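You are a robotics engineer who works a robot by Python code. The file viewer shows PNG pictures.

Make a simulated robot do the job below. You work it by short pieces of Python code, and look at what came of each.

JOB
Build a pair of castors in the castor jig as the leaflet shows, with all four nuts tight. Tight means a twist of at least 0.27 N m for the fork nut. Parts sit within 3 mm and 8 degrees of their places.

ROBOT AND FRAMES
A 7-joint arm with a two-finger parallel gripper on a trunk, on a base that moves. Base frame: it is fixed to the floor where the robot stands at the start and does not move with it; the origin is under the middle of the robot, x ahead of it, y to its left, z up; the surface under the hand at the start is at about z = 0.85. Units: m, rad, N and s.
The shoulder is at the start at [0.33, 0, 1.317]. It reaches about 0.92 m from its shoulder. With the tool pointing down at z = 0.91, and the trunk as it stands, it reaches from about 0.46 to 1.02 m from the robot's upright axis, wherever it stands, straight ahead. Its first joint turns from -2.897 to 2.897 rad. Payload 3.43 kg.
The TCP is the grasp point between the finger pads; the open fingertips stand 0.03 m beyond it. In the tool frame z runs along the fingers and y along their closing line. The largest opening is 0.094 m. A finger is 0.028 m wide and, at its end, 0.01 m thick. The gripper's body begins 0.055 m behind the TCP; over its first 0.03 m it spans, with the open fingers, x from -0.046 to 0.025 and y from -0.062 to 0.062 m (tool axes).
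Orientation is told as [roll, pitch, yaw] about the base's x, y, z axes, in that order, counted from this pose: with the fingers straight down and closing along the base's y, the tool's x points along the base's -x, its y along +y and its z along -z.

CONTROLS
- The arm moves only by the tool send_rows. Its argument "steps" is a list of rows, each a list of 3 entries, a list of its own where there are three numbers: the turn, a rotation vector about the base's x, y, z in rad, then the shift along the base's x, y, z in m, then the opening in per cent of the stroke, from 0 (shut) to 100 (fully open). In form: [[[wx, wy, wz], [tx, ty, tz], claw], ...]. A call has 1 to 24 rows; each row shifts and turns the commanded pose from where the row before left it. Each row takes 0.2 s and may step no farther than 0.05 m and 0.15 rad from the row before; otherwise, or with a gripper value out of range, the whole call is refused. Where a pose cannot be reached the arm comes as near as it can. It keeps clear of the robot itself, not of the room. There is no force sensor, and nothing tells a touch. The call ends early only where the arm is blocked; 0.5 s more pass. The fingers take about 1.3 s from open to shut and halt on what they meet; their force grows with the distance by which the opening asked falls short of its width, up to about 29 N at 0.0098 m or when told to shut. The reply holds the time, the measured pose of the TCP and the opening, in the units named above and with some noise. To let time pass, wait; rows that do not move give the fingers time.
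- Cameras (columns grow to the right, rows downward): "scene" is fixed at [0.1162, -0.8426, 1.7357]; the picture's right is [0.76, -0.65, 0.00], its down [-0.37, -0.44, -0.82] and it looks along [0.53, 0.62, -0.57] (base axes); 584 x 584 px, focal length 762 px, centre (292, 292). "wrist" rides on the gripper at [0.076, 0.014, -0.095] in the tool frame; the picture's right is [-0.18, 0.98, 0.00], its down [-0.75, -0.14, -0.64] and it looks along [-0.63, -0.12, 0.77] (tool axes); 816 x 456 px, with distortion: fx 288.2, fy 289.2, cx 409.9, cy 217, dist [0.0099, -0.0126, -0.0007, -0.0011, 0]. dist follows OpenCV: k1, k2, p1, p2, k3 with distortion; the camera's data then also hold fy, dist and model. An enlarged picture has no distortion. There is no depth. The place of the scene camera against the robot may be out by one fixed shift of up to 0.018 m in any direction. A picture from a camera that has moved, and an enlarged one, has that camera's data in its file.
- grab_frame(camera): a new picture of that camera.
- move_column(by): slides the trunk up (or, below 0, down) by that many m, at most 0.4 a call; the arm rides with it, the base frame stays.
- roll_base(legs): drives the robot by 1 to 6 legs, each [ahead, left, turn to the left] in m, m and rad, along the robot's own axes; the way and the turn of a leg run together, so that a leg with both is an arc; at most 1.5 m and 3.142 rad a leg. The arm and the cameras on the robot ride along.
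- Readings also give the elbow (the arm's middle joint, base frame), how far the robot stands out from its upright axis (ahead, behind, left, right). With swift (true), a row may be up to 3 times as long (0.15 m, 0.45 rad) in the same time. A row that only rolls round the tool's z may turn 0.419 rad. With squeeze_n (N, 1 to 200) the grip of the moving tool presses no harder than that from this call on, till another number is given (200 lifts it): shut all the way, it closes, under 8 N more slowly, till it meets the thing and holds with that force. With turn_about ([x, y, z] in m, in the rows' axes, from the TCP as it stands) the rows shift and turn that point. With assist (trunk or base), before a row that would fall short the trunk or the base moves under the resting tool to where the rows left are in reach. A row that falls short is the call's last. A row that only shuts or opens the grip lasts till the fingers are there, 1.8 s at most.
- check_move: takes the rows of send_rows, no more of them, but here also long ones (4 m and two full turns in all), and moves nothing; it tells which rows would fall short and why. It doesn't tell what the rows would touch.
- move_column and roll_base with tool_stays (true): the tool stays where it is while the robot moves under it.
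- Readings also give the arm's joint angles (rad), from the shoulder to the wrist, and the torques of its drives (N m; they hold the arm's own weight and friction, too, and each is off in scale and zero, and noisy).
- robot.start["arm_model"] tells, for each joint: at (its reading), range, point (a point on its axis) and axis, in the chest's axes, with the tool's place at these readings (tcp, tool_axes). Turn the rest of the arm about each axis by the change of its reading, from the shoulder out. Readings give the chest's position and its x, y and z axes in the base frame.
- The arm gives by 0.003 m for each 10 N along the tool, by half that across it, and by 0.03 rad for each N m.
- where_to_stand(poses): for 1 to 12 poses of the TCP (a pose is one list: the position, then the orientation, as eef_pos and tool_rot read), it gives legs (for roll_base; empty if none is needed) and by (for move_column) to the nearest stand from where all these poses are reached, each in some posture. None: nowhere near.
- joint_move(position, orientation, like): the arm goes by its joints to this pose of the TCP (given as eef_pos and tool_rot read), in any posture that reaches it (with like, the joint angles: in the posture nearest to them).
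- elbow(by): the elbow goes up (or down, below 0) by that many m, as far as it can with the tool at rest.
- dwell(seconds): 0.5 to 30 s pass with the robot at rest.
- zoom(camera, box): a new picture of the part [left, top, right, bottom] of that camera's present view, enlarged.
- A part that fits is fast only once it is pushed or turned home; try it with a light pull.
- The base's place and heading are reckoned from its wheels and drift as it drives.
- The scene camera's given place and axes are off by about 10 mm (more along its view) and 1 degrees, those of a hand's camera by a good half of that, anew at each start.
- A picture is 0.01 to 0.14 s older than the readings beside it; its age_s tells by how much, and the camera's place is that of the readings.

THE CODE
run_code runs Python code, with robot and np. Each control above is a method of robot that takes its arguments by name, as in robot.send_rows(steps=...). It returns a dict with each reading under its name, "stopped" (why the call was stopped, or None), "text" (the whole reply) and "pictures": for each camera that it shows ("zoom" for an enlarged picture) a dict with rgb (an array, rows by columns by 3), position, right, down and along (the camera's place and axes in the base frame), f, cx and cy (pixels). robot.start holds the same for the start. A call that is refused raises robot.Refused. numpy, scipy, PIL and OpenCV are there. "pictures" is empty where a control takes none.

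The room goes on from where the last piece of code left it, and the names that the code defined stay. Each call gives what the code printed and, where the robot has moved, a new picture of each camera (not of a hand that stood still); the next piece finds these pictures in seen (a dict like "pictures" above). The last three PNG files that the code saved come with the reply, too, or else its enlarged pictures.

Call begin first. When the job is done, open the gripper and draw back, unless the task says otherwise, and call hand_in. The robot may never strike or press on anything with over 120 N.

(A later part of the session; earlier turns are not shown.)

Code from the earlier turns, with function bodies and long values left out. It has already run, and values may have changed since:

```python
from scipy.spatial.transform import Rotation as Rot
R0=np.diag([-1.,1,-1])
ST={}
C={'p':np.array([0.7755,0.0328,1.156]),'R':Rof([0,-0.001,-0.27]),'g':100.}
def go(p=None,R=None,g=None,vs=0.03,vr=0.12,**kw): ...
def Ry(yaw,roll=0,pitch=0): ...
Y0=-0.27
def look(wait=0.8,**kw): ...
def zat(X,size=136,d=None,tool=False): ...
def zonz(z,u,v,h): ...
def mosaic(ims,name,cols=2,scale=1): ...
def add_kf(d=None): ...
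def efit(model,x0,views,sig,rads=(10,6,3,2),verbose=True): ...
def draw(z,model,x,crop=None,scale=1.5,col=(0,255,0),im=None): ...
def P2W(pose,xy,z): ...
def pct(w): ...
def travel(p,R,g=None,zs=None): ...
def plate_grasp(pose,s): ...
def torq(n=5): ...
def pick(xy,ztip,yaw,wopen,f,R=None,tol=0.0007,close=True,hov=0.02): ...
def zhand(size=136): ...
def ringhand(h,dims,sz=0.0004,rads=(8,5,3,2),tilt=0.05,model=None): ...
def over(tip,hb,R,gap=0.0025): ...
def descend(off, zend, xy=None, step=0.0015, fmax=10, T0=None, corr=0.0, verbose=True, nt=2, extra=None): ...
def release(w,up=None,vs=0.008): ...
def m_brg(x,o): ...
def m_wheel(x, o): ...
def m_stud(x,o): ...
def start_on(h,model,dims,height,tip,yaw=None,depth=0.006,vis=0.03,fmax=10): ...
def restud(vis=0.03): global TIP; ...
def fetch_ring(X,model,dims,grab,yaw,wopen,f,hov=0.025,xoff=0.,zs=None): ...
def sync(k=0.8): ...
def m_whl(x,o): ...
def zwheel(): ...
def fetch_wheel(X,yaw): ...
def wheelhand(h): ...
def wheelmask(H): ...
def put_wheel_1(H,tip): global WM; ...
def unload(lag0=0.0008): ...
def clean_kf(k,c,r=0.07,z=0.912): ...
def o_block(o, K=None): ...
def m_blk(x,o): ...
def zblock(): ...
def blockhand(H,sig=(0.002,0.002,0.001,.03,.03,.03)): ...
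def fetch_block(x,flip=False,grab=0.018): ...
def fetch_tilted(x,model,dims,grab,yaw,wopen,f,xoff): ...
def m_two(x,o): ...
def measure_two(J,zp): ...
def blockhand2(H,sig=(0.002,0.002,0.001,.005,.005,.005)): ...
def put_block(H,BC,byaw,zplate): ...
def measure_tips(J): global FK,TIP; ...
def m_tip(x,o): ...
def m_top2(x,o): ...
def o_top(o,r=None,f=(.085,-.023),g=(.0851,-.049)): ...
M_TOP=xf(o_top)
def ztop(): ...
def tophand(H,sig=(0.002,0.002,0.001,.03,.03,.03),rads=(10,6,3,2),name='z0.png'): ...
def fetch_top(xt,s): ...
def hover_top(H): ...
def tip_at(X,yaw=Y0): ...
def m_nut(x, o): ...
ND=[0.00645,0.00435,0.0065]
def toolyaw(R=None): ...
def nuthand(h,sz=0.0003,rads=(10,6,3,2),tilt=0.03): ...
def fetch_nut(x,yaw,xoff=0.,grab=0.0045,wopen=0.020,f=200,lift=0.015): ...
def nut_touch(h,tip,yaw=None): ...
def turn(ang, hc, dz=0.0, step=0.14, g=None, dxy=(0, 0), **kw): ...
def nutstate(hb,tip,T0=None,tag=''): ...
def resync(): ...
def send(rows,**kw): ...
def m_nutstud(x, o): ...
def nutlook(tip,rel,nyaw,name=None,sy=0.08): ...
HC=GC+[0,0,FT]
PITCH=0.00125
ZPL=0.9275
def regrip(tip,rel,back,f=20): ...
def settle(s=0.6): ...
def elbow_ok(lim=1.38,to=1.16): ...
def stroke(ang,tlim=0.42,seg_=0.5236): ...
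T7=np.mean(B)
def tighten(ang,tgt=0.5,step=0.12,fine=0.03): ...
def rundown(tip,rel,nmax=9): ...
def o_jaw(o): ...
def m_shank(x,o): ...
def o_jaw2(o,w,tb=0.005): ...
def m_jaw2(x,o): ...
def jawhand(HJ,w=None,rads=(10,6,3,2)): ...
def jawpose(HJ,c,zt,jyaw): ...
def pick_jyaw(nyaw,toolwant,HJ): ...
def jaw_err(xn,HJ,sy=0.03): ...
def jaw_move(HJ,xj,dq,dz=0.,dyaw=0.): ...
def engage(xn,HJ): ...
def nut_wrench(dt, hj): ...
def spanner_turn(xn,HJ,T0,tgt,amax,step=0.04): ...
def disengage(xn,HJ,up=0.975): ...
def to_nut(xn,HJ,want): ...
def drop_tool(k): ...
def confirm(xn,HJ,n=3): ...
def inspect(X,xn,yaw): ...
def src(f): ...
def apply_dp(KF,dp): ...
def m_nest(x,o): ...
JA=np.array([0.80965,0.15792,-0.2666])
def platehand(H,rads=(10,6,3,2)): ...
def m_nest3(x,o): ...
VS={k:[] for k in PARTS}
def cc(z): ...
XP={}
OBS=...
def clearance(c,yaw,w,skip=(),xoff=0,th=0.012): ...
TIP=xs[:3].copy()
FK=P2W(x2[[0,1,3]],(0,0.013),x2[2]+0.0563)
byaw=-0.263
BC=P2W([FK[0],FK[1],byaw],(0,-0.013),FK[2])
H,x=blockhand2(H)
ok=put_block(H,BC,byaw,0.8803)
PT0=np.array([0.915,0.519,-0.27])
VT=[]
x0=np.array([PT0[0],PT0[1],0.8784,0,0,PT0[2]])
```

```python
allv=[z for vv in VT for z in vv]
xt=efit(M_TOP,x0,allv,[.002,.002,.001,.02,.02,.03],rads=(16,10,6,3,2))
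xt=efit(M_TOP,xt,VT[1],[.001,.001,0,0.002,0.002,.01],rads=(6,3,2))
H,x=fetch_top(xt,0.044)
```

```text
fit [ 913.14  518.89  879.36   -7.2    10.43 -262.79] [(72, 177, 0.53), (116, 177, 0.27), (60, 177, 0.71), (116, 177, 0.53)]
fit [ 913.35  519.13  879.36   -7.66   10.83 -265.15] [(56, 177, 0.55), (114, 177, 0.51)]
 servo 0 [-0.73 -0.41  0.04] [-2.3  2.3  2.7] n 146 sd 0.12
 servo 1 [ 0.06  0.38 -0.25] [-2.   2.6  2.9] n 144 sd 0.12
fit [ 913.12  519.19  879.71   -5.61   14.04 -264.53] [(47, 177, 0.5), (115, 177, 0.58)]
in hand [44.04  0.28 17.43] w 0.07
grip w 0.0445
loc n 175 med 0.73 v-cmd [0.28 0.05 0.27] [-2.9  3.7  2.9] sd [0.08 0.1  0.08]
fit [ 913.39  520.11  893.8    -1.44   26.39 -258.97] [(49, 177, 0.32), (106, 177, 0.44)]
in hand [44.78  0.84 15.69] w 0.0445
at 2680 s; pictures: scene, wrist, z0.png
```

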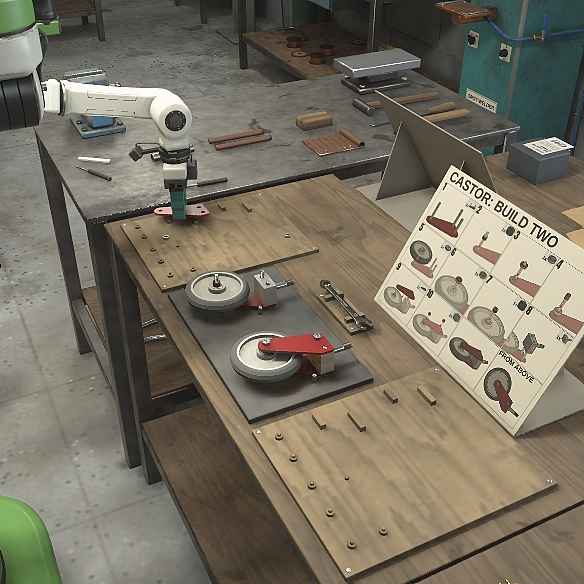

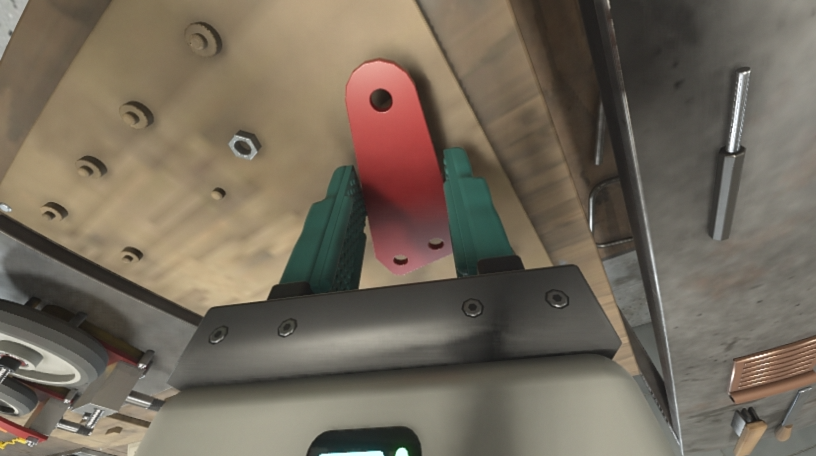

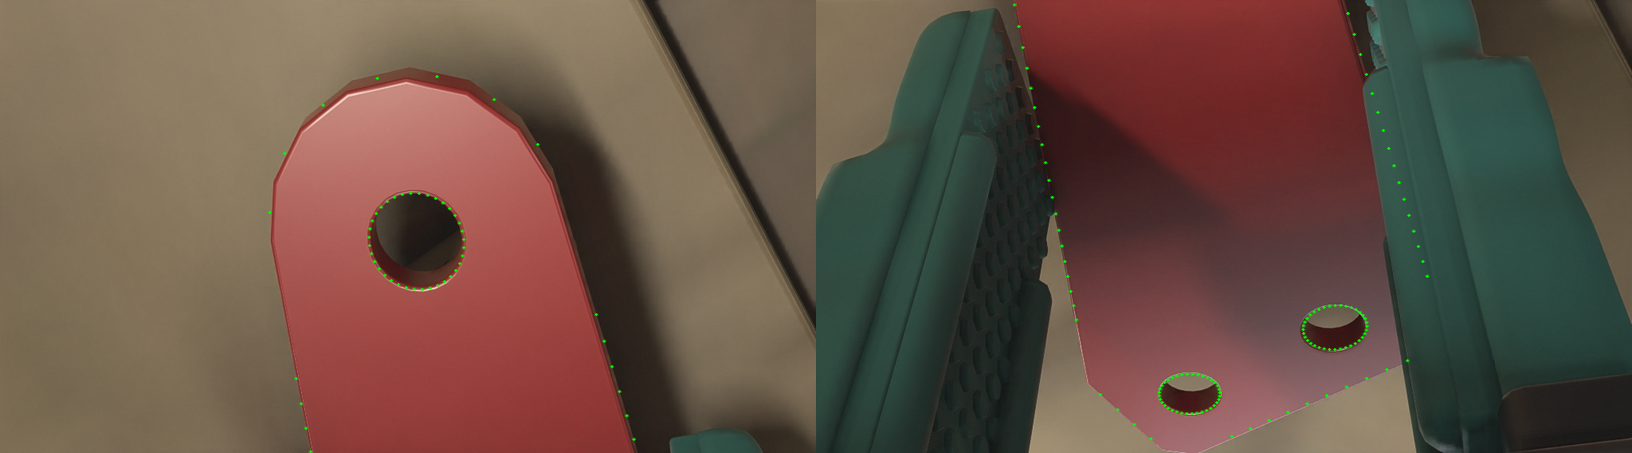

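```python
H,hb,mid=hover_top(H)
print(Rot.from_matrix(H[1]@R0).as_rotvec(), Rot.from_matrix(C['R']@Ry(toolyaw(C['R'])).T).as_rotvec(), ST['q'])
```

```text
loc n 97 med 0.49 v-cmd [ 0.24  0.25 -1.28] [-0.7 -2.   4. ] sd [0.12 0.2  0.08]
fit [ 809.04  158.23  951.91    5.72  -16.7  -267.93] [(47, 177, 0.35), (105, 177, 0.53)]
in hand [44.44  0.57 16.9 ] w 0.0445
 servo 0 [ 0.63  0.14 -0.25] [-3.8  1.2  4.4] n 110 sd 0.19
 servo 1 [ 0.79  0.2  -0.25] [-3.1  1.4  4.6] n 107 sd 0.19
 servo 2 [-0.38  0.02  0.18] [-2.9  1.7 -4. ] n 113 sd 0.19
axle hole [-0.53  0.31  2.68] fork hole [-0.23 -0.27  2.68]
[-0.0049  0.0107 -0.3988] [-0.0066 -0.0072 -0.    ] [-0.894  1.155  1.709  2.039 -1.134 -1.625 -0.745]
at 2691 s; pictures: scene, wrist, z1.png
```

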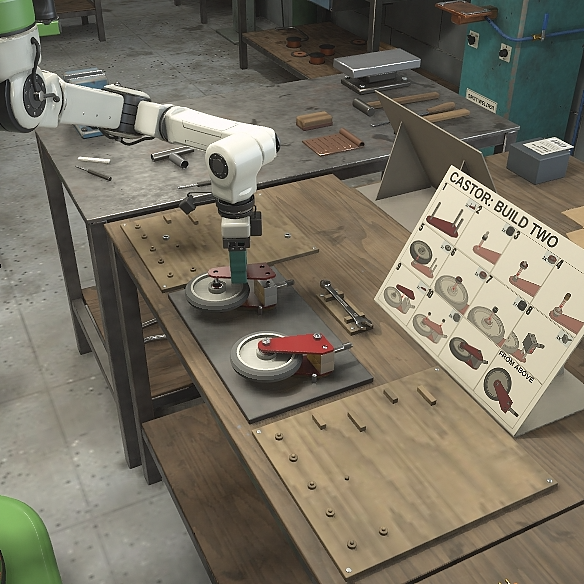

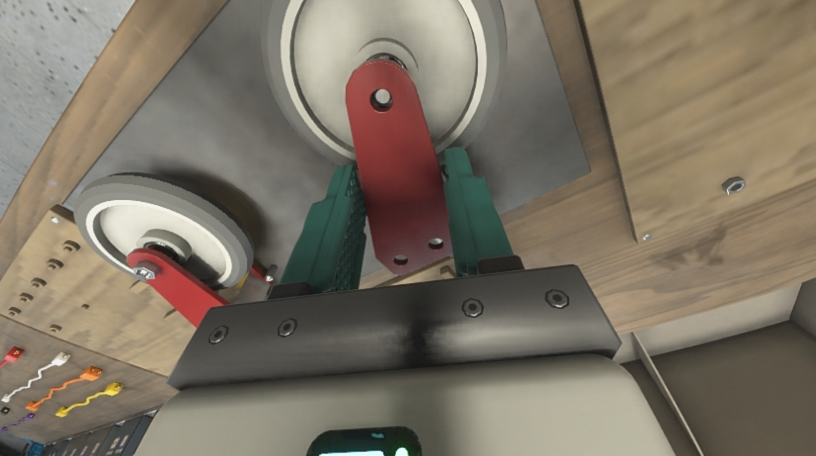

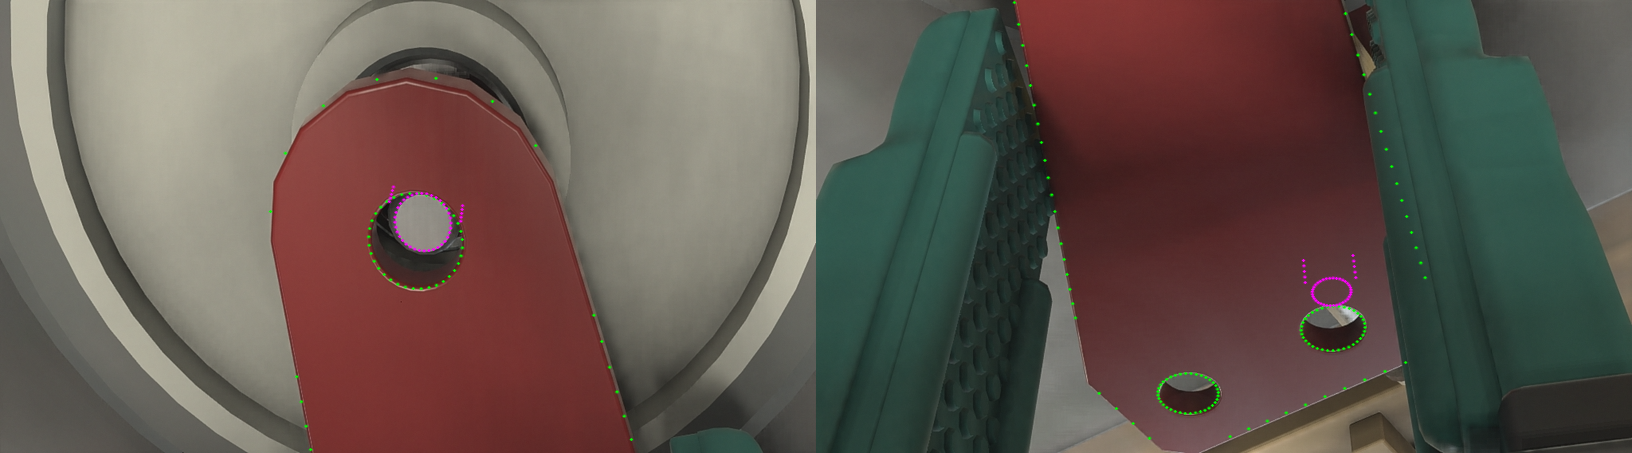

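```python
ok,T0=descend(hb,0.9200,mid[:2],step=0.0015,corr=0.3,fmax=6); print(ok)
H2,x=tophand(H,name='z0.png')
zs=ztop(); mosaic([draw(z,m_tip,X,scale=1,im=draw(z,M_TOP,x,scale=1),col=(255,0,255)) for z,X in zip(zs,(TIP,FK))],'z0.png')
```

```text
at [ -0.08   0.13 938.67] lag -0.41 F [-0.3  1.6  0.4] w 0.0445
  at [ -0.61  -0.67 937.13] lag -0.45 F [ 0.7  2.1 -1.6] w 0.0445
  at [ -0.38  -0.64 935.58] lag -0.49 F [ 0.   1.6 -0.7] w 0.0445
  at [  0.42   0.17 934.02] lag -0.56 F [ 0.4  0.9 -0.3] w 0.0445
  at [  0.59   0.15 932.53] lag -0.55 F [-0.3  2.4  0.5] w 0.0445
  at [  0.01   0.74 930.97] lag -0.61 F [-1.   1.4 -1.1] w 0.0445
  at [ -0.52   0.   929.39] lag -0.69 F [0.3 0.3 0.5] w 0.0445
  at [ -0.34   0.03 927.82] lag -0.76 F [1.6 0.6 1.1] w 0.0445
  at [ -0.03   0.13 926.36] lag -0.71 F [ 0.   1.4 -0.2] w 0.0445
  at [  0.21   0.14 924.11] lag -1.46 F [ 0.6  0.9 -0.5] w 0.0445
  at [ -0.44   0.64 922.61] lag -1.47 F [ 1.4  0.  -0.6] w 0.0445
  at [ -0.28   0.76 921.99] lag -0.59 F [0.2 0.5 2.1] w 0.0445
  at [  0.02   0.11 922.02] lag 0.93 F [-0.9  3.7  6.3] w 0.0445
False
fit [ 808.99  158.54  927.06   -4.54    7.15 -272.21] [(39, 177, 0.37), (103, 177, 0.54)]
in hand [44.16  0.48 16.78] w 0.0445
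at 2713 s; pictures: scene, wrist, z0.png
```

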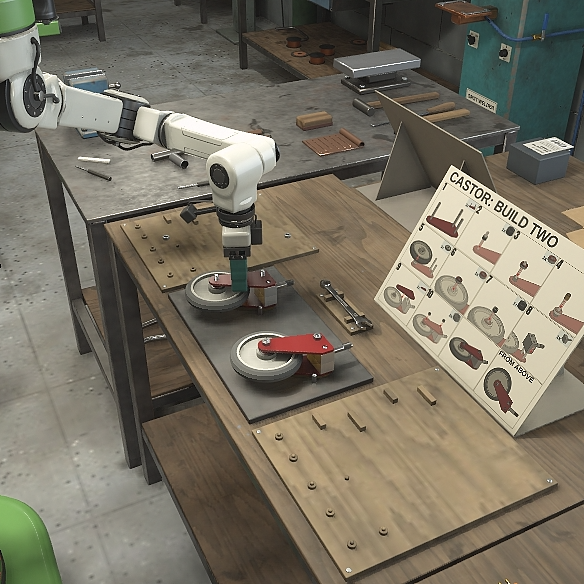

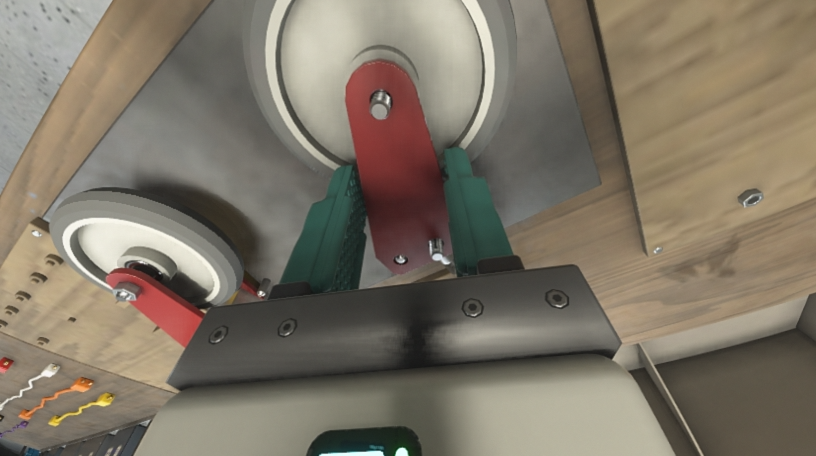

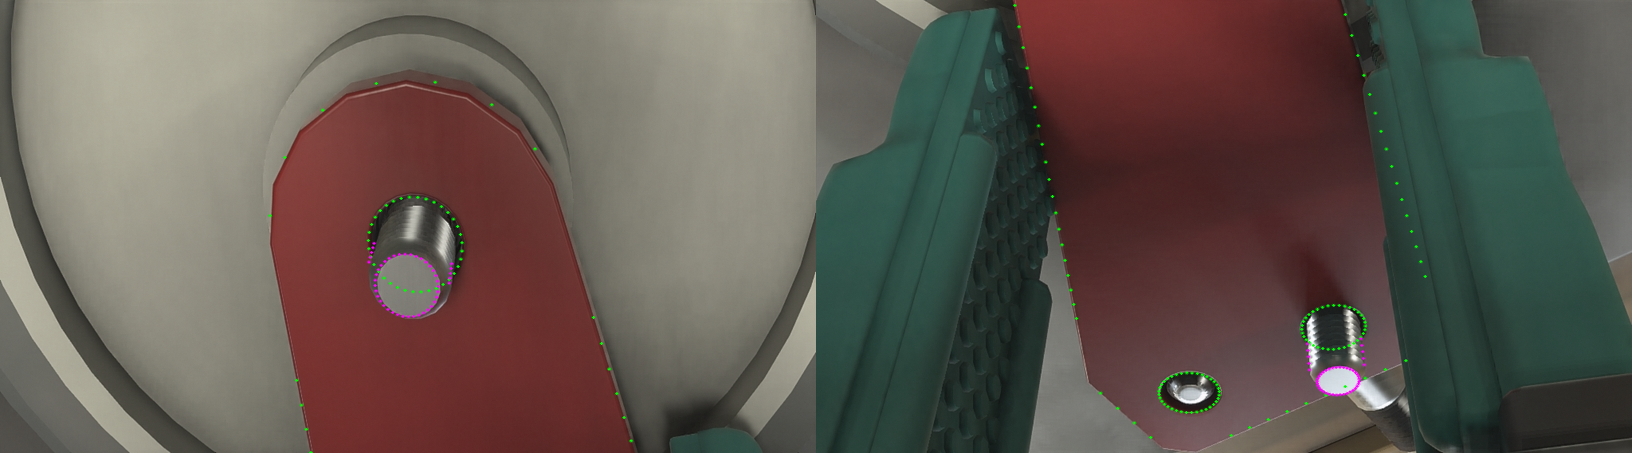

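```python
unload(-0.0005); release(0.058,0.98)
d=look()
zs=[zat(TIP-[0,0,0.01],170),zat(FK+[0,-0.012,-0.01],200)]
xTA=efit(M_TOP,x,zs,[.001,.001,.001,.01,.01,.01],rads=(10,6,3,2))
mosaic([draw(z,m_tip,X,scale=1,im=draw(z,M_TOP,xTA,scale=1),col=(255,0,255)) for z,X in zip(zs,(TIP,FK))],'z0.png')
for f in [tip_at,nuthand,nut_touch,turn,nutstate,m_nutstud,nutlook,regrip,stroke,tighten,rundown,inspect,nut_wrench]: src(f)
print(ZPL)
```

```text
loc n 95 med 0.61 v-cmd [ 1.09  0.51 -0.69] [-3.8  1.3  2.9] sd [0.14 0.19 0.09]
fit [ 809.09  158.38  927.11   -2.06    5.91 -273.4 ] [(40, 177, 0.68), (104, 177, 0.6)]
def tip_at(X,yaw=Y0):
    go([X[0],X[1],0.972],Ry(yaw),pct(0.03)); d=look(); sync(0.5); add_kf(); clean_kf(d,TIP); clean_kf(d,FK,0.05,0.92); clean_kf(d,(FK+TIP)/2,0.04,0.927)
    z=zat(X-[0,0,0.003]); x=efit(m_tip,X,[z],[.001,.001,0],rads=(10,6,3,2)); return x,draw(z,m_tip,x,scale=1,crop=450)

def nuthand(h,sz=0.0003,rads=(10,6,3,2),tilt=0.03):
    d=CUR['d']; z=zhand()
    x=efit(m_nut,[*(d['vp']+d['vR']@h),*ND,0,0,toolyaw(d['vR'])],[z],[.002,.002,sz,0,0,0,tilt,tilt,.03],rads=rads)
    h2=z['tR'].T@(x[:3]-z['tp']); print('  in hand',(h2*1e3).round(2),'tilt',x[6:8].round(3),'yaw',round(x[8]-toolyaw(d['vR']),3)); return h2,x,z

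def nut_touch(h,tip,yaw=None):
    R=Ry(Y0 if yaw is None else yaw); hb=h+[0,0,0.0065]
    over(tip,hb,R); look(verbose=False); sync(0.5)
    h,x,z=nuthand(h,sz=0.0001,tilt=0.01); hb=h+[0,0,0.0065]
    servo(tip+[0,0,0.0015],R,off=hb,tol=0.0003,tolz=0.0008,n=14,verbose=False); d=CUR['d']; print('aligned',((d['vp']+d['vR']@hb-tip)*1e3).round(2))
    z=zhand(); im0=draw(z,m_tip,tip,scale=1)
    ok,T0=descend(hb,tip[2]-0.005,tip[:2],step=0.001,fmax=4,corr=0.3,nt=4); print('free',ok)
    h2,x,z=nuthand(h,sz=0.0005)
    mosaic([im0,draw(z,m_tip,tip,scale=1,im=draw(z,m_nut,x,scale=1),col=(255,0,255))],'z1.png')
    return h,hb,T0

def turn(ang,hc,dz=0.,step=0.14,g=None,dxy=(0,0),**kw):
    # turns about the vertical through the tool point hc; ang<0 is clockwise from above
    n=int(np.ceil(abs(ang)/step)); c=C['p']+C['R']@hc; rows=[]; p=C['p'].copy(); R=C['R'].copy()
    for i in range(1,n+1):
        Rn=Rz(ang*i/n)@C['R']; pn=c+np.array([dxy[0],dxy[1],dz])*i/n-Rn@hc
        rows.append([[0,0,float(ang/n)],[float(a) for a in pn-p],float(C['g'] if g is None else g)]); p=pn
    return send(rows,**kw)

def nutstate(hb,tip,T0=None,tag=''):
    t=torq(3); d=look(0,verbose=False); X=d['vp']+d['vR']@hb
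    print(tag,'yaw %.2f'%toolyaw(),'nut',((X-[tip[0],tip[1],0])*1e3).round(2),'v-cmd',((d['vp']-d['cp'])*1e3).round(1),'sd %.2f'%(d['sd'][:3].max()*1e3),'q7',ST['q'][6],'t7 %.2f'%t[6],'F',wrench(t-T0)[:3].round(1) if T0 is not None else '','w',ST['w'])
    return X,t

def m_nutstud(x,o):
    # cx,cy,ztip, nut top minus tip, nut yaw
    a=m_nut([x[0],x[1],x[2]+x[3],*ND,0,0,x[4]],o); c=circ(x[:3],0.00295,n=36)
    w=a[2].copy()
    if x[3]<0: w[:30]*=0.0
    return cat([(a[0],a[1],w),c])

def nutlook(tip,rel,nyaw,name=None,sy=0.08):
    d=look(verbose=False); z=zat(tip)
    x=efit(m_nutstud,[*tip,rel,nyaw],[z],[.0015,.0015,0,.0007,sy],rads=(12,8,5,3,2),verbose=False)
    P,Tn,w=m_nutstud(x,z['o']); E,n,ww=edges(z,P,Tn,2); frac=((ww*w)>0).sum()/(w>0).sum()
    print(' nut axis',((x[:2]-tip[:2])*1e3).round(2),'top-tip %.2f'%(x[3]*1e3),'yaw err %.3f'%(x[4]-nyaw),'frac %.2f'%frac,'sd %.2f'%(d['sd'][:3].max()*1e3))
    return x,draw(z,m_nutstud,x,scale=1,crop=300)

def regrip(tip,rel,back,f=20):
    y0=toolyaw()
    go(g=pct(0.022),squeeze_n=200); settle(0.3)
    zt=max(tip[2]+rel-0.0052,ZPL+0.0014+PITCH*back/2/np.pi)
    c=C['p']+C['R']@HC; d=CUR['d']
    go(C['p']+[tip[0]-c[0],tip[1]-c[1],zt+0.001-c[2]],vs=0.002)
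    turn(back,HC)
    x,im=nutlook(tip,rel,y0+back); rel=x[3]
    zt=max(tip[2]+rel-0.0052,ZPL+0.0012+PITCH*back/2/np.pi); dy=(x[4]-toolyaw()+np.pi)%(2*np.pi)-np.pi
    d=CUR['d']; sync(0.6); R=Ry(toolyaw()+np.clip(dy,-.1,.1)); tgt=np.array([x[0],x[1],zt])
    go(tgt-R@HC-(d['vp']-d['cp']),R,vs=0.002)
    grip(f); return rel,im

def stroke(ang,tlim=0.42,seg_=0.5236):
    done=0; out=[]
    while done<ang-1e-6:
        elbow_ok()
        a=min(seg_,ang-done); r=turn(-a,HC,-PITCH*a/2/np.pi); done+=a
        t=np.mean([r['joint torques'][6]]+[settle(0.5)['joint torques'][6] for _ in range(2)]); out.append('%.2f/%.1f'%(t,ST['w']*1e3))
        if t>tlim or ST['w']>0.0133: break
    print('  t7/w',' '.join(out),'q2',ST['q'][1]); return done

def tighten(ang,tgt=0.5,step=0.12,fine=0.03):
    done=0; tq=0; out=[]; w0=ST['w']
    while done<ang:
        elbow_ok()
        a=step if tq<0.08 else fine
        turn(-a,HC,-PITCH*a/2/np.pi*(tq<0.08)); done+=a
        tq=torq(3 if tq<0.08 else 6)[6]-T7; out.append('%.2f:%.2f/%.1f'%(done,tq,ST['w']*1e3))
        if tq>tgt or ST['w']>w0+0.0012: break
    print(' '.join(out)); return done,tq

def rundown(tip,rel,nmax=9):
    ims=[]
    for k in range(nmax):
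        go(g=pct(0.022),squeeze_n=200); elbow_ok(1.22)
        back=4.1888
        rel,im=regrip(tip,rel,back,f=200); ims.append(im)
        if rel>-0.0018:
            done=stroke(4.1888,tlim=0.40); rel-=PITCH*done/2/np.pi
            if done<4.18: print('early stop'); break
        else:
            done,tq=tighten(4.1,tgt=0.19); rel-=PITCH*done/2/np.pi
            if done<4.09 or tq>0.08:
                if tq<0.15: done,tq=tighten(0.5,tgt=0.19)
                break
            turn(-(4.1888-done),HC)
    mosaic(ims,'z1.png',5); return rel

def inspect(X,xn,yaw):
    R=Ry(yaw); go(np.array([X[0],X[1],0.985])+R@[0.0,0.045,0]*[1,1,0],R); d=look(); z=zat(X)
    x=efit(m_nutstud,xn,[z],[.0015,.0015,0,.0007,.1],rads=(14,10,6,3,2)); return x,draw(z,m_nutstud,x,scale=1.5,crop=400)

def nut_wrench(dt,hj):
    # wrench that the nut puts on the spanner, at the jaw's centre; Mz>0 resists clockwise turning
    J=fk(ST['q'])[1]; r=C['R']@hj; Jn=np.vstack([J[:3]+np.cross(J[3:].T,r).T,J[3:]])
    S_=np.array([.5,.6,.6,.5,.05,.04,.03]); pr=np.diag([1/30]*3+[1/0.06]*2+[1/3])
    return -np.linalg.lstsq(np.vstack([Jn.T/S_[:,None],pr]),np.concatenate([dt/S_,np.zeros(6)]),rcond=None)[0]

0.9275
at 2716 s; pictures: scene, wrist, z0.png
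```

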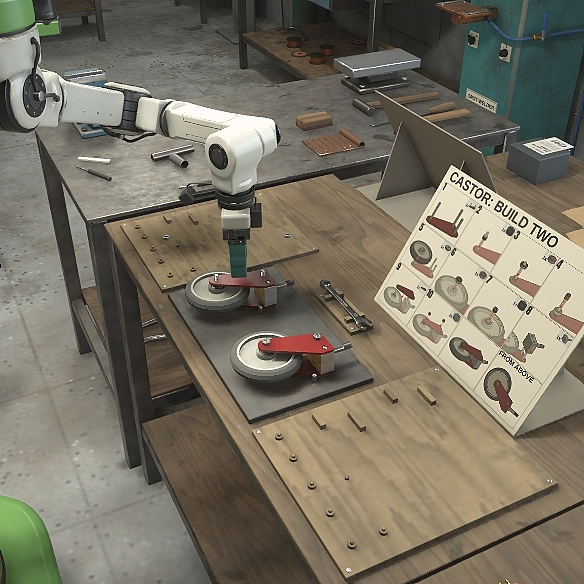

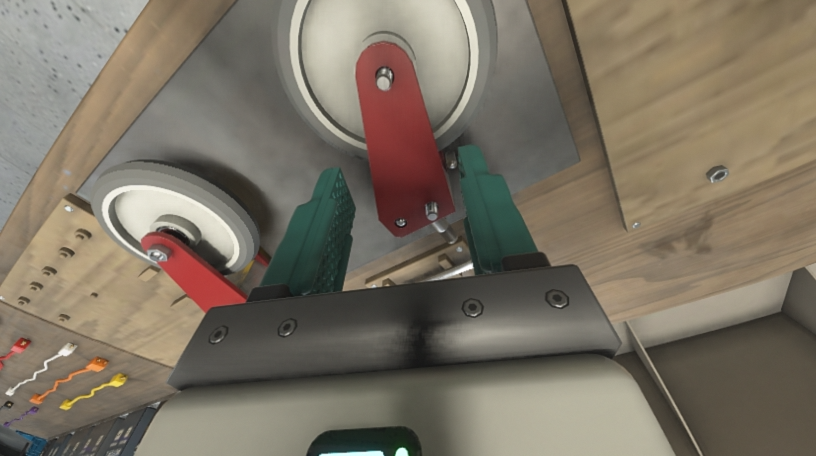

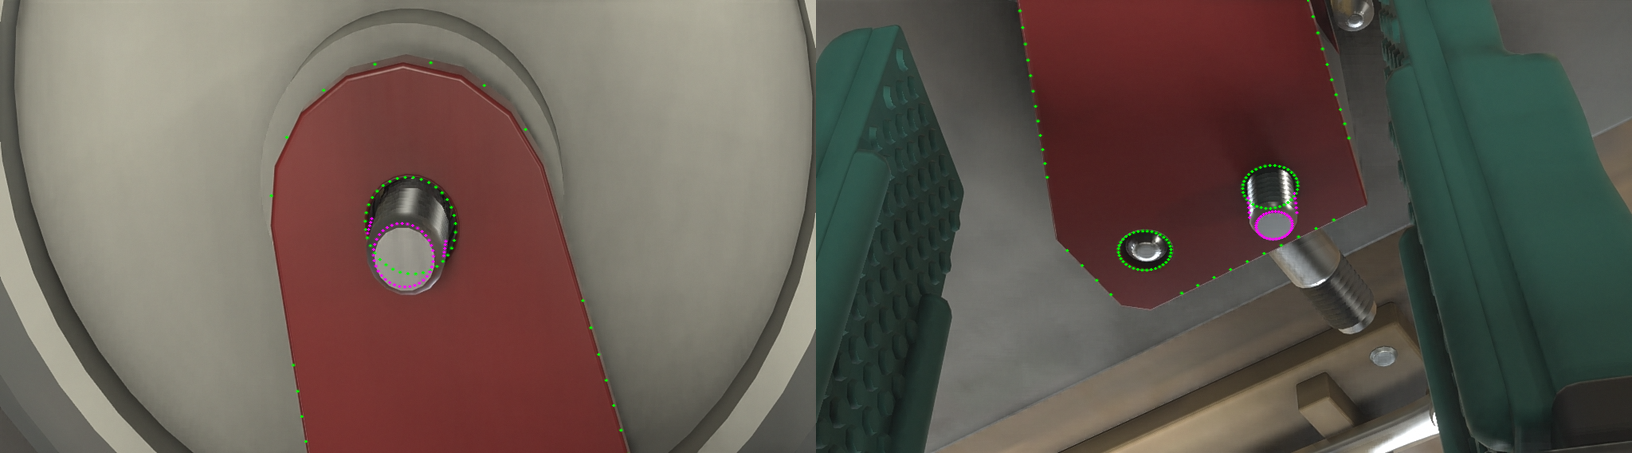

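```python
import io,contextlib
def quiet(f,*a,**k):
    b=io.StringIO()
    with contextlib.redirect_stdout(b): r=f(*a,**k)
    print('\n'.join(l for l in b.getvalue().splitlines() if ' of ' not in l)); return r
ims=[]
for yw in (0.78,-1.3,-2.4,-3.4,-1.8,Y0):
    elbow_ok(); x,im=quiet(tip_at,TIP,yw); ims.append(im); print(yw,((x-TIP)*1e3).round(2),ST['q'])
TIP=x.copy()
mosaic(ims,'z0.png',3)
z=VS['n1'][1]; X0=zonz(z,180+237,678-453,0.8693); c0=zonz(z,180+321,651-453,0.8693)-X0
XP['n1']=efit(m_nut,[*X0,*ND,0,0,np.arctan2(c0[1],c0[0])],VS['n1'],[.002,.002,.001,0,0,0,.0,.0,.1],rads=(14,10,6,3,2))
print(HC,T7,PITCH)
```

```text
loc n 115 med 0.43 v-cmd [ 1.67  0.85 -0.37] [ 2.3 -3.1  1.9] sd [0.18 0.22 0.15]
fit [809.05 158.44 937.48] [(45, 46, 0.25)]
0.78 [0.07 0.03 0.  ] [-1.002  1.084  1.703  2.178 -1.091 -1.744 -2.21 ]
loc n 144 med 0.63 v-cmd [ 0.72  1.01 -0.82] [-3.   1.5  2.7] sd [0.19 0.2  0.15]
fit [809.64 158.84 937.48] [(46, 46, 0.27)]
-1.3 [0.66 0.43 0.  ] [-0.892  1.415  1.895  2.164 -1.255 -1.391 -0.291]
loc n 17 med 1.01 v-cmd [ 0.07  0.74 -0.66] [ 0.6 -0.   0.6] sd [0.48 0.76 0.9 ]
fit [809.31 158.35 937.48] [(46, 46, 0.22)]
-2.4 [ 0.33 -0.06  0.  ] [-0.922  1.325  1.843  2.162 -1.216 -1.491  0.846]
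loc n 27 med 0.78 v-cmd [1.57 0.87 0.3 ] [ 3.4 -1.4  0.1] sd [0.29 0.39 0.37]
fit [809.27 158.4  937.48] [(40, 46, 0.26)]
-3.4 [ 0.28 -0.01  0.  ] [-0.862  1.464  1.923  2.159 -1.278 -1.346  1.789]
loc n 102 med 0.46 v-cmd [-0.24  0.51 -1.35] [-1.3  4.  -0.1] sd [0.3  0.37 0.54]
fit [809.65 158.82 937.48] [(46, 46, 0.23)]
-1.8 [0.67 0.41 0.  ] [-0.998  1.093  1.707  2.176 -1.103 -1.731  0.367]
loc n 235 med 0.37 v-cmd [-0.02 -0.01  0.31] [-0.8 -1.2 -0.9] sd [0.07 0.06 0.04]
fit [808.96 158.8  937.48] [(41, 46, 0.25)]
-0.27 [-0.02  0.39  0.  ] [-0.997  1.096  1.709  2.178 -1.101 -1.731 -1.168]
fit [ 876.85  443.56  869.84    6.45    4.35    6.5     0.      0.   1452.95] [(79, 96, 1.25), (87, 96, 0.59)]
[0.     0.0006 0.0265] 0.2504166666666667 0.00125
at 2741 s; pictures: scene, wrist, z0.png
```

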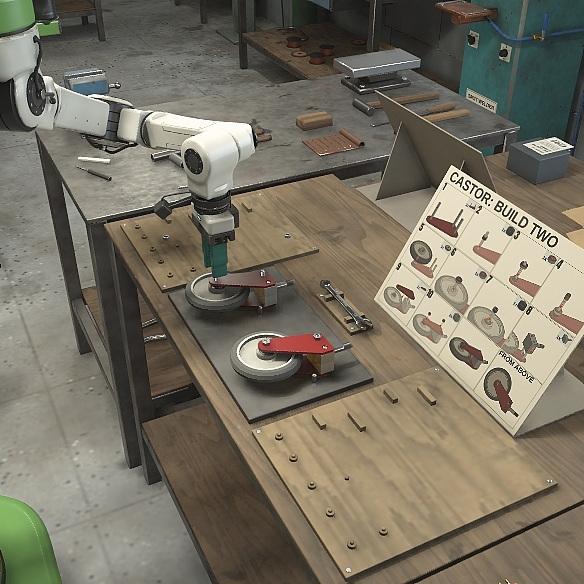

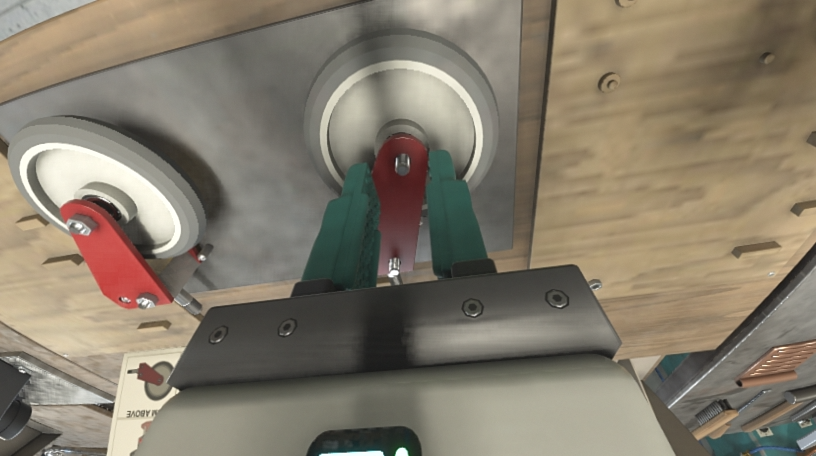

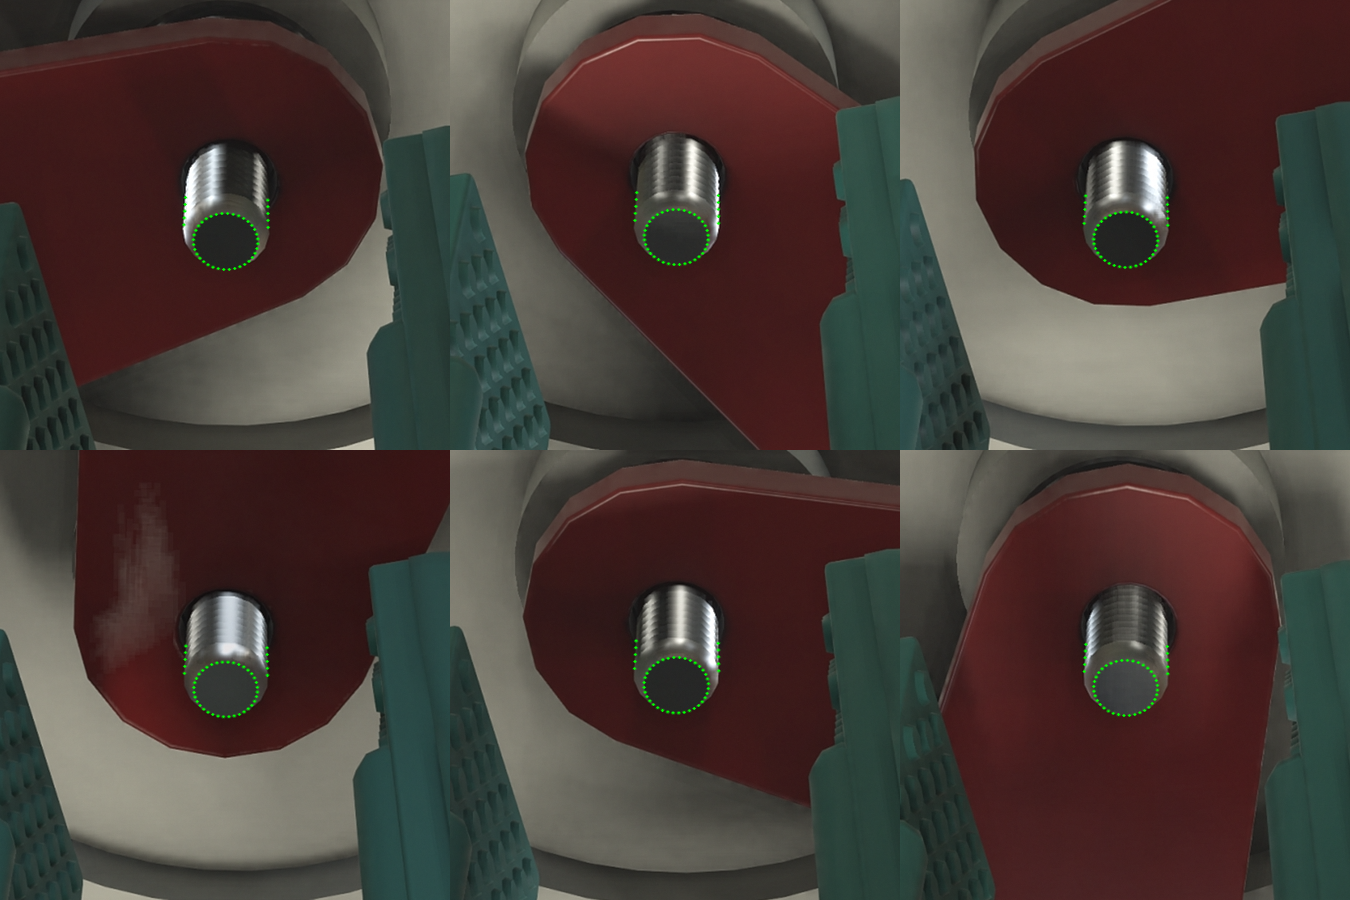

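```python
x=XP['n1'].copy(); x[2]=0.8695
h=fetch_nut(x,Y0,xoff=0.,f=20)
OBS.pop('n1')
h,hb,T0=nut_touch(h,TIP)
print(ST['q'])
```

```text
loc n 99 med 0.53 v-cmd [-0.53 -0.04  1.  ] [-1.7  2.7  5. ] sd [0.13 0.17 0.1 ]
fit [ 876.85  443.75  869.86    6.45    4.35    6.5     0.      0.   -629.59] [(94, 96, 0.38)]
 servo 0 [-0.28  1.44  0.57] [-2.   2.2  2.7] n 167 sd 0.07
 servo 1 [0.67 0.85 0.21] [-2.   2.3  2.7] n 166 sd 0.07
 servo 2 [ 0.27 -1.28  0.9 ] [-2.2  2.   2.7] n 163 sd 0.06
 servo 3 [-0.34  0.91  0.26] [-1.8  2.2  2.7] n 168 sd 0.07
 servo 4 [ 0.1  -0.45 -0.52] [-2.4  1.7  2.5] n 166 sd 0.06
 servo 0 [ 0.32 -0.19  0.8 ] [-2.4  1.9  2.6] n 153 sd 0.07
 servo 1 [-0.31  0.5  -0.55] [-1.7  2.4  2.8] n 154 sd 0.07
 servo 2 [-0.04 -0.85  0.12] [-1.9  2.2  2.7] n 148 sd 0.07
 servo 3 [-0.07 -0.85  0.12] [-1.9  2.2  2.7] n 152 sd 0.07
 servo 4 [-0.04  0.65 -0.23] [-1.8  1.9  2.9] n 153 sd 0.07
fit [ 876.65  443.8   870.05    6.45    4.35    6.5     0.      0.   -634.59] [(96, 96, 0.21)]
before grip [-0.22  0.   21.58]
grip w 0.0125
fit [ 877.19  444.84  884.36    6.45    4.35    6.5     1.59   -7.01 -619.69] [(66, 96, 0.15)]
  in hand [ 0.21  0.83 21.8 ] tilt [ 0.002 -0.007] yaw 0.007
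fit [ 809.27  160.02  947.01    6.45    4.35    6.5     1.56   -1.5  -265.7 ] [(57, 96, 0.18)]
  in hand [ 0.2   0.82 21.81] tilt [ 0.002 -0.001] yaw 0.0
aligned [-0.16  0.16  1.38]
  at [  0.02   0.23 938.53] lag -0.05 F [ 0.3 -0.4  2.4] w 0.0125
  at [  0.23   0.32 937.17] lag -0.42 F [ 0.9 -0.2  1.5] w 0.0125
  at [  0.23   0.   936.72] lag 0.13 F [0.7 0.1 0.8] w 0.0125
  at [  0.42  -0.04 935.43] lag -0.16 F [-0.1  0.3  0.8] w 0.0125
  at [ -0.61  -0.12 933.98] lag -0.61 F [1.6 0.7 2. ] w 0.0125
  at [ -0.2   -0.03 932.55] lag -1.03 F [0.6 0.9 1. ] w 0.0125
free True
fit [ 808.95  158.7   938.72    6.45    4.35    6.5    -0.7    -1.96 -266.53] [(56, 96, 0.11)]
  in hand [ 0.01  0.79 22.15] tilt [-0.001 -0.002] yaw -0.001
[-0.993  1.119  1.754  2.161 -1.1   -1.676 -1.182]
at 2793 s; pictures: scene, wrist, z0.png, z1.png
```

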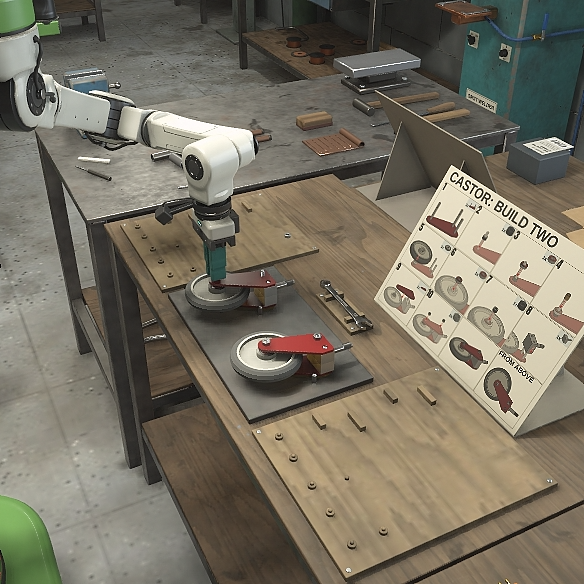

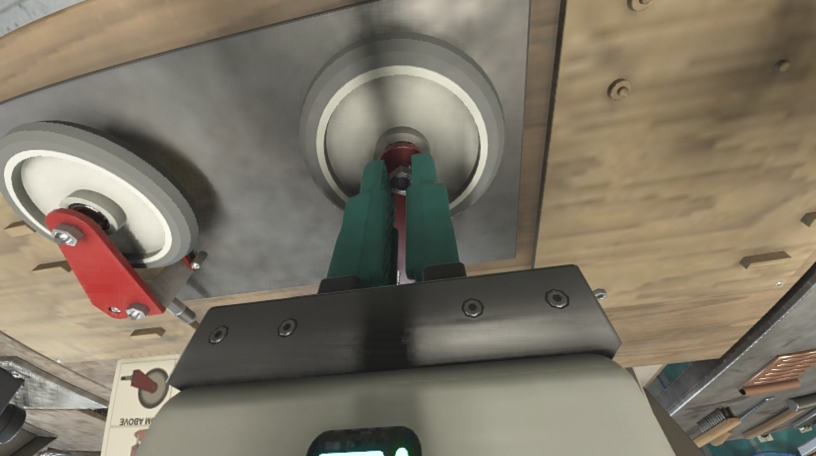

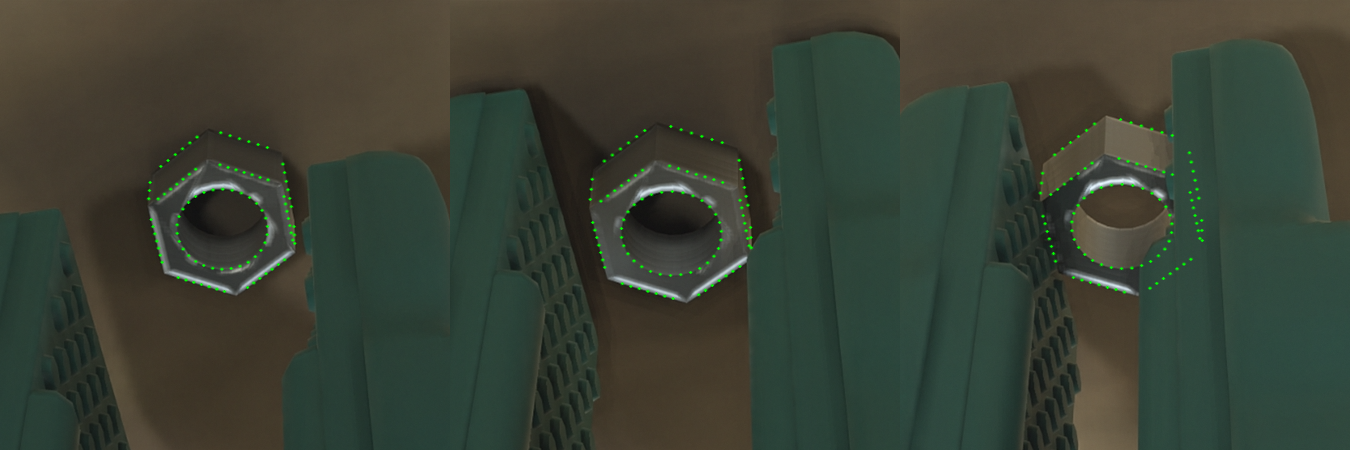

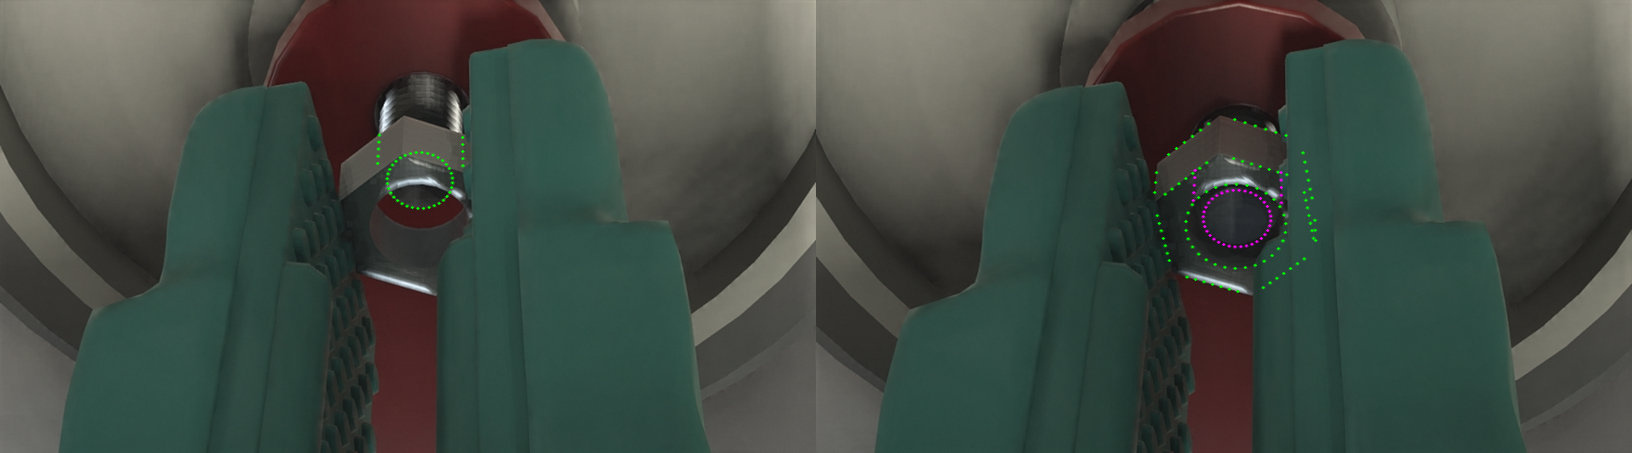

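```python
T0=torq(8)
ok,_=descend(hb,TIP[2]-0.0062,TIP[:2],step=0.0006,fmax=2.5,corr=0.3,nt=5,T0=T0); print(ok)
T7n=torq(6)[6]; print('t7',T7n)
for i in range(6):
    elbow_ok(); turn(-0.5236,hb,-0.0001); X,t=nutstate(hb,TIP,None,str(i))
rel=X[2]+0.0065-TIP[2]; print(rel)
```

```text
at [ -0.16  -0.04 932.55] lag -0.43 F [-0.2 -0.3  2.6] w 0.0125
False
t7 0.24833333333333338
0 yaw -0.79 nut [  0.15   0.11 932.45] v-cmd [-0.2  0.1 -0.4] sd 0.24 q7 -0.705 t7 0.27 F  w 0.0125
1 yaw -1.32 nut [  0.55   0.17 932.3 ] v-cmd [ 0.2  0.  -0.5] sd 0.15 q7 -0.227 t7 0.23 F  w 0.0125
2 yaw -1.84 nut [  0.41   0.24 932.13] v-cmd [ 0.   0.2 -0.6] sd 0.18 q7 0.265 t7 0.31 F  w 0.0125
3 yaw -2.36 nut [  0.71  -1.15 935.49] v-cmd [ 0.5 -1.5  2.9] sd 0.21 q7 0.757 t7 0.26 F  w 0.0125
4 yaw -2.89 nut [  0.7    0.57 932.37] v-cmd [ 0.3  0.6 -0.1] sd 0.36 q7 1.375 t7 0.28 F  w 0.0125
5 yaw 2.87 nut [  0.5    0.34 932.22] v-cmd [ 0.1  0.3 -0.2] sd 0.16 q7 1.859 t7 0.21 F  w 0.0125
0.00124427474389055
at 2821 s; pictures: scene, wrist
```

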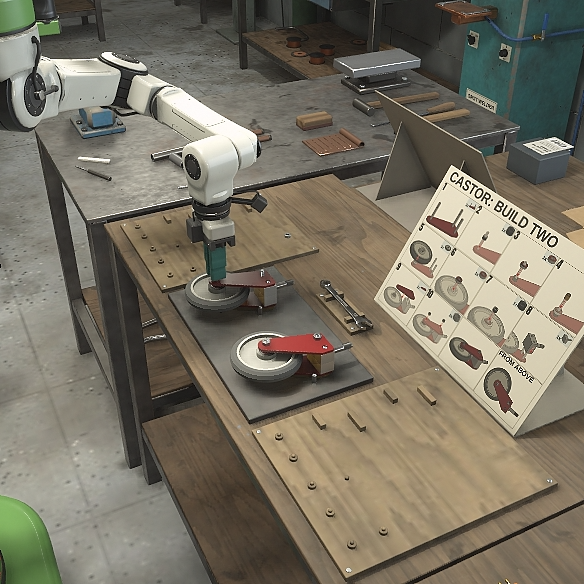

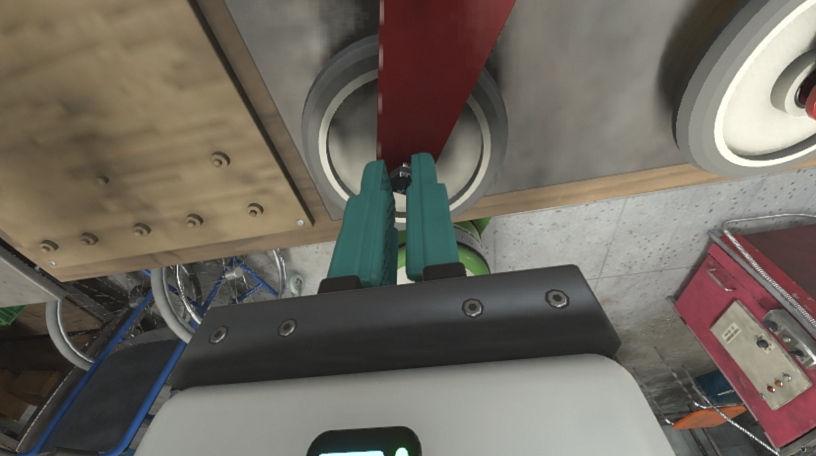

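```python
ZPL=0.9274
rel=rundown(TIP,0.001,nmax=2); print(rel,ST['q'])
```

```text
nut axis [ 0.11 -0.04] top-tip 1.14 yaw err 0.005 frac 0.91 sd 0.13
grip w 0.0119
  t7/w 0.28/11.9 0.25/11.9 0.29/11.9 0.19/11.9 0.26/11.9 0.31/11.9 0.27/11.9 0.27/11.9 q2 1.257
 nut axis [-0.24 -0.58] top-tip 0.28 yaw err 0.003 frac 0.93 sd 0.14
grip w 0.0121
  t7/w 0.22/12.1 0.25/12.1 0.28/12.1 0.23/12.1 0.22/12.1 0.32/12.1 0.22/12.1 0.30/12.1 q2 1.262
-0.0005520435260741393 [-0.942  1.262  1.845  2.154 -1.161 -1.522  1.878]
at 2885 s; pictures: scene, wrist, z1.png
```

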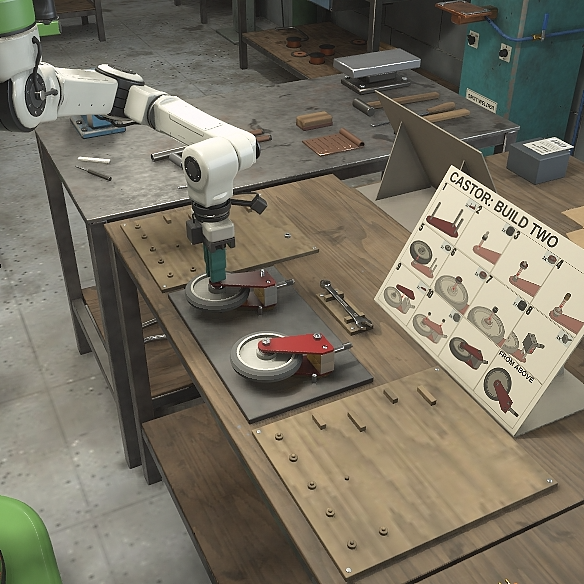

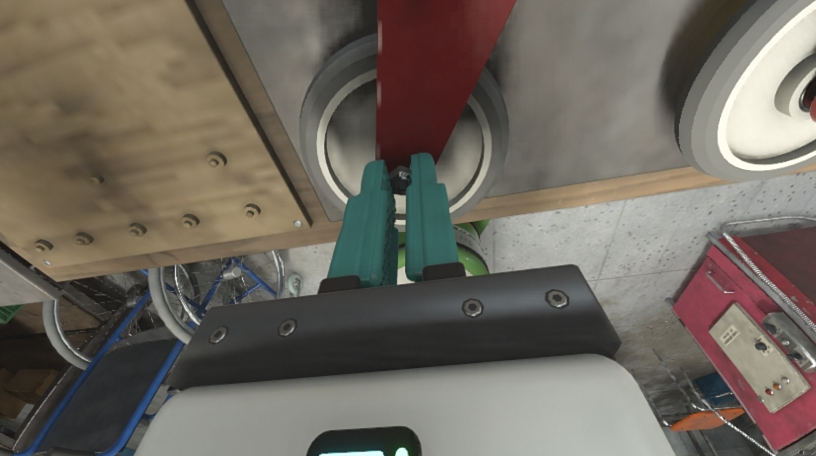

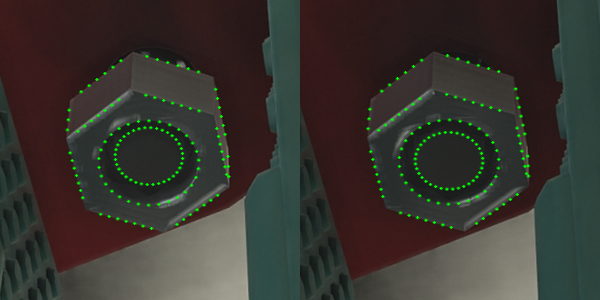

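```python
rel=rundown(TIP,rel,nmax=6); print(rel,ST['q'],toolyaw())
```

```text
nut axis [-0.07 -0.16] top-tip -0.55 yaw err -0.002 frac 0.96 sd 0.14
grip w 0.012
  t7/w 0.28/12.0 0.29/12.0 0.29/12.0 0.31/12.0 0.24/12.0 0.29/12.0 0.28/12.0 0.31/12.0 q2 1.262
 nut axis [-0.01 -0.2 ] top-tip -1.38 yaw err 0.002 frac 0.98 sd 0.15
grip w 0.0121
  t7/w 0.32/12.1 0.24/12.1 0.29/12.1 0.26/12.1 0.26/12.1 0.24/12.1 0.25/12.1 0.24/12.1 q2 1.267
 nut axis [0.01 0.02] top-tip -2.24 yaw err -0.001 frac 0.97 sd 0.16
grip w 0.0123
0.12:-0.04/12.3 0.24:0.03/12.3 0.36:0.11/12.3 0.39:0.04/12.3 0.51:-0.02/12.3 0.63:-0.00/12.3 0.75:-0.04/12.3 0.87:-0.01/12.3 0.99:0.06/12.3 1.11:0.04/12.3 1.23:0.06/12.3 1.35:-0.04/12.3 1.47:0.05/12.3 1.59:0.03/12.3 1.71:0.02/12.3 1.83:0.01/12.3 1.95:0.01/12.3 2.07:-0.00/12.3 2.19:-0.03/12.3 2.31:0.08/12.3 2.43:0.06/12.3 2.55:0.05/12.3 2.67:0.01/12.3 2.79:-0.00/12.3 2.91:0.02/12.3 3.03:0.02/12.3 3.15:0.06/12.3 3.27:0.03/12.3 3.39:0.04/12.3 3.51:0.04/12.3 3.63:-0.05/12.3 3.75:-0.01/12.3 3.87:-0.05/12.3 3.99:-0.03/12.3 4.11:0.03/12.3
 nut axis [-0.01  0.05] top-tip -3.06 yaw err 0.001 frac 0.97 sd 0.15
grip w 0.012
0.12:-0.03/12.0 0.24:-0.03/12.0 0.36:-0.05/12.0 0.48:0.04/12.0 0.60:0.02/12.0 0.72:0.22/12.0
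-0.003201149490245583 [-0.963  1.194  1.806  2.154 -1.127 -1.595 -1.562] 0.06603616301480458
at 3063 s; pictures: scene, wrist, z1.png
```

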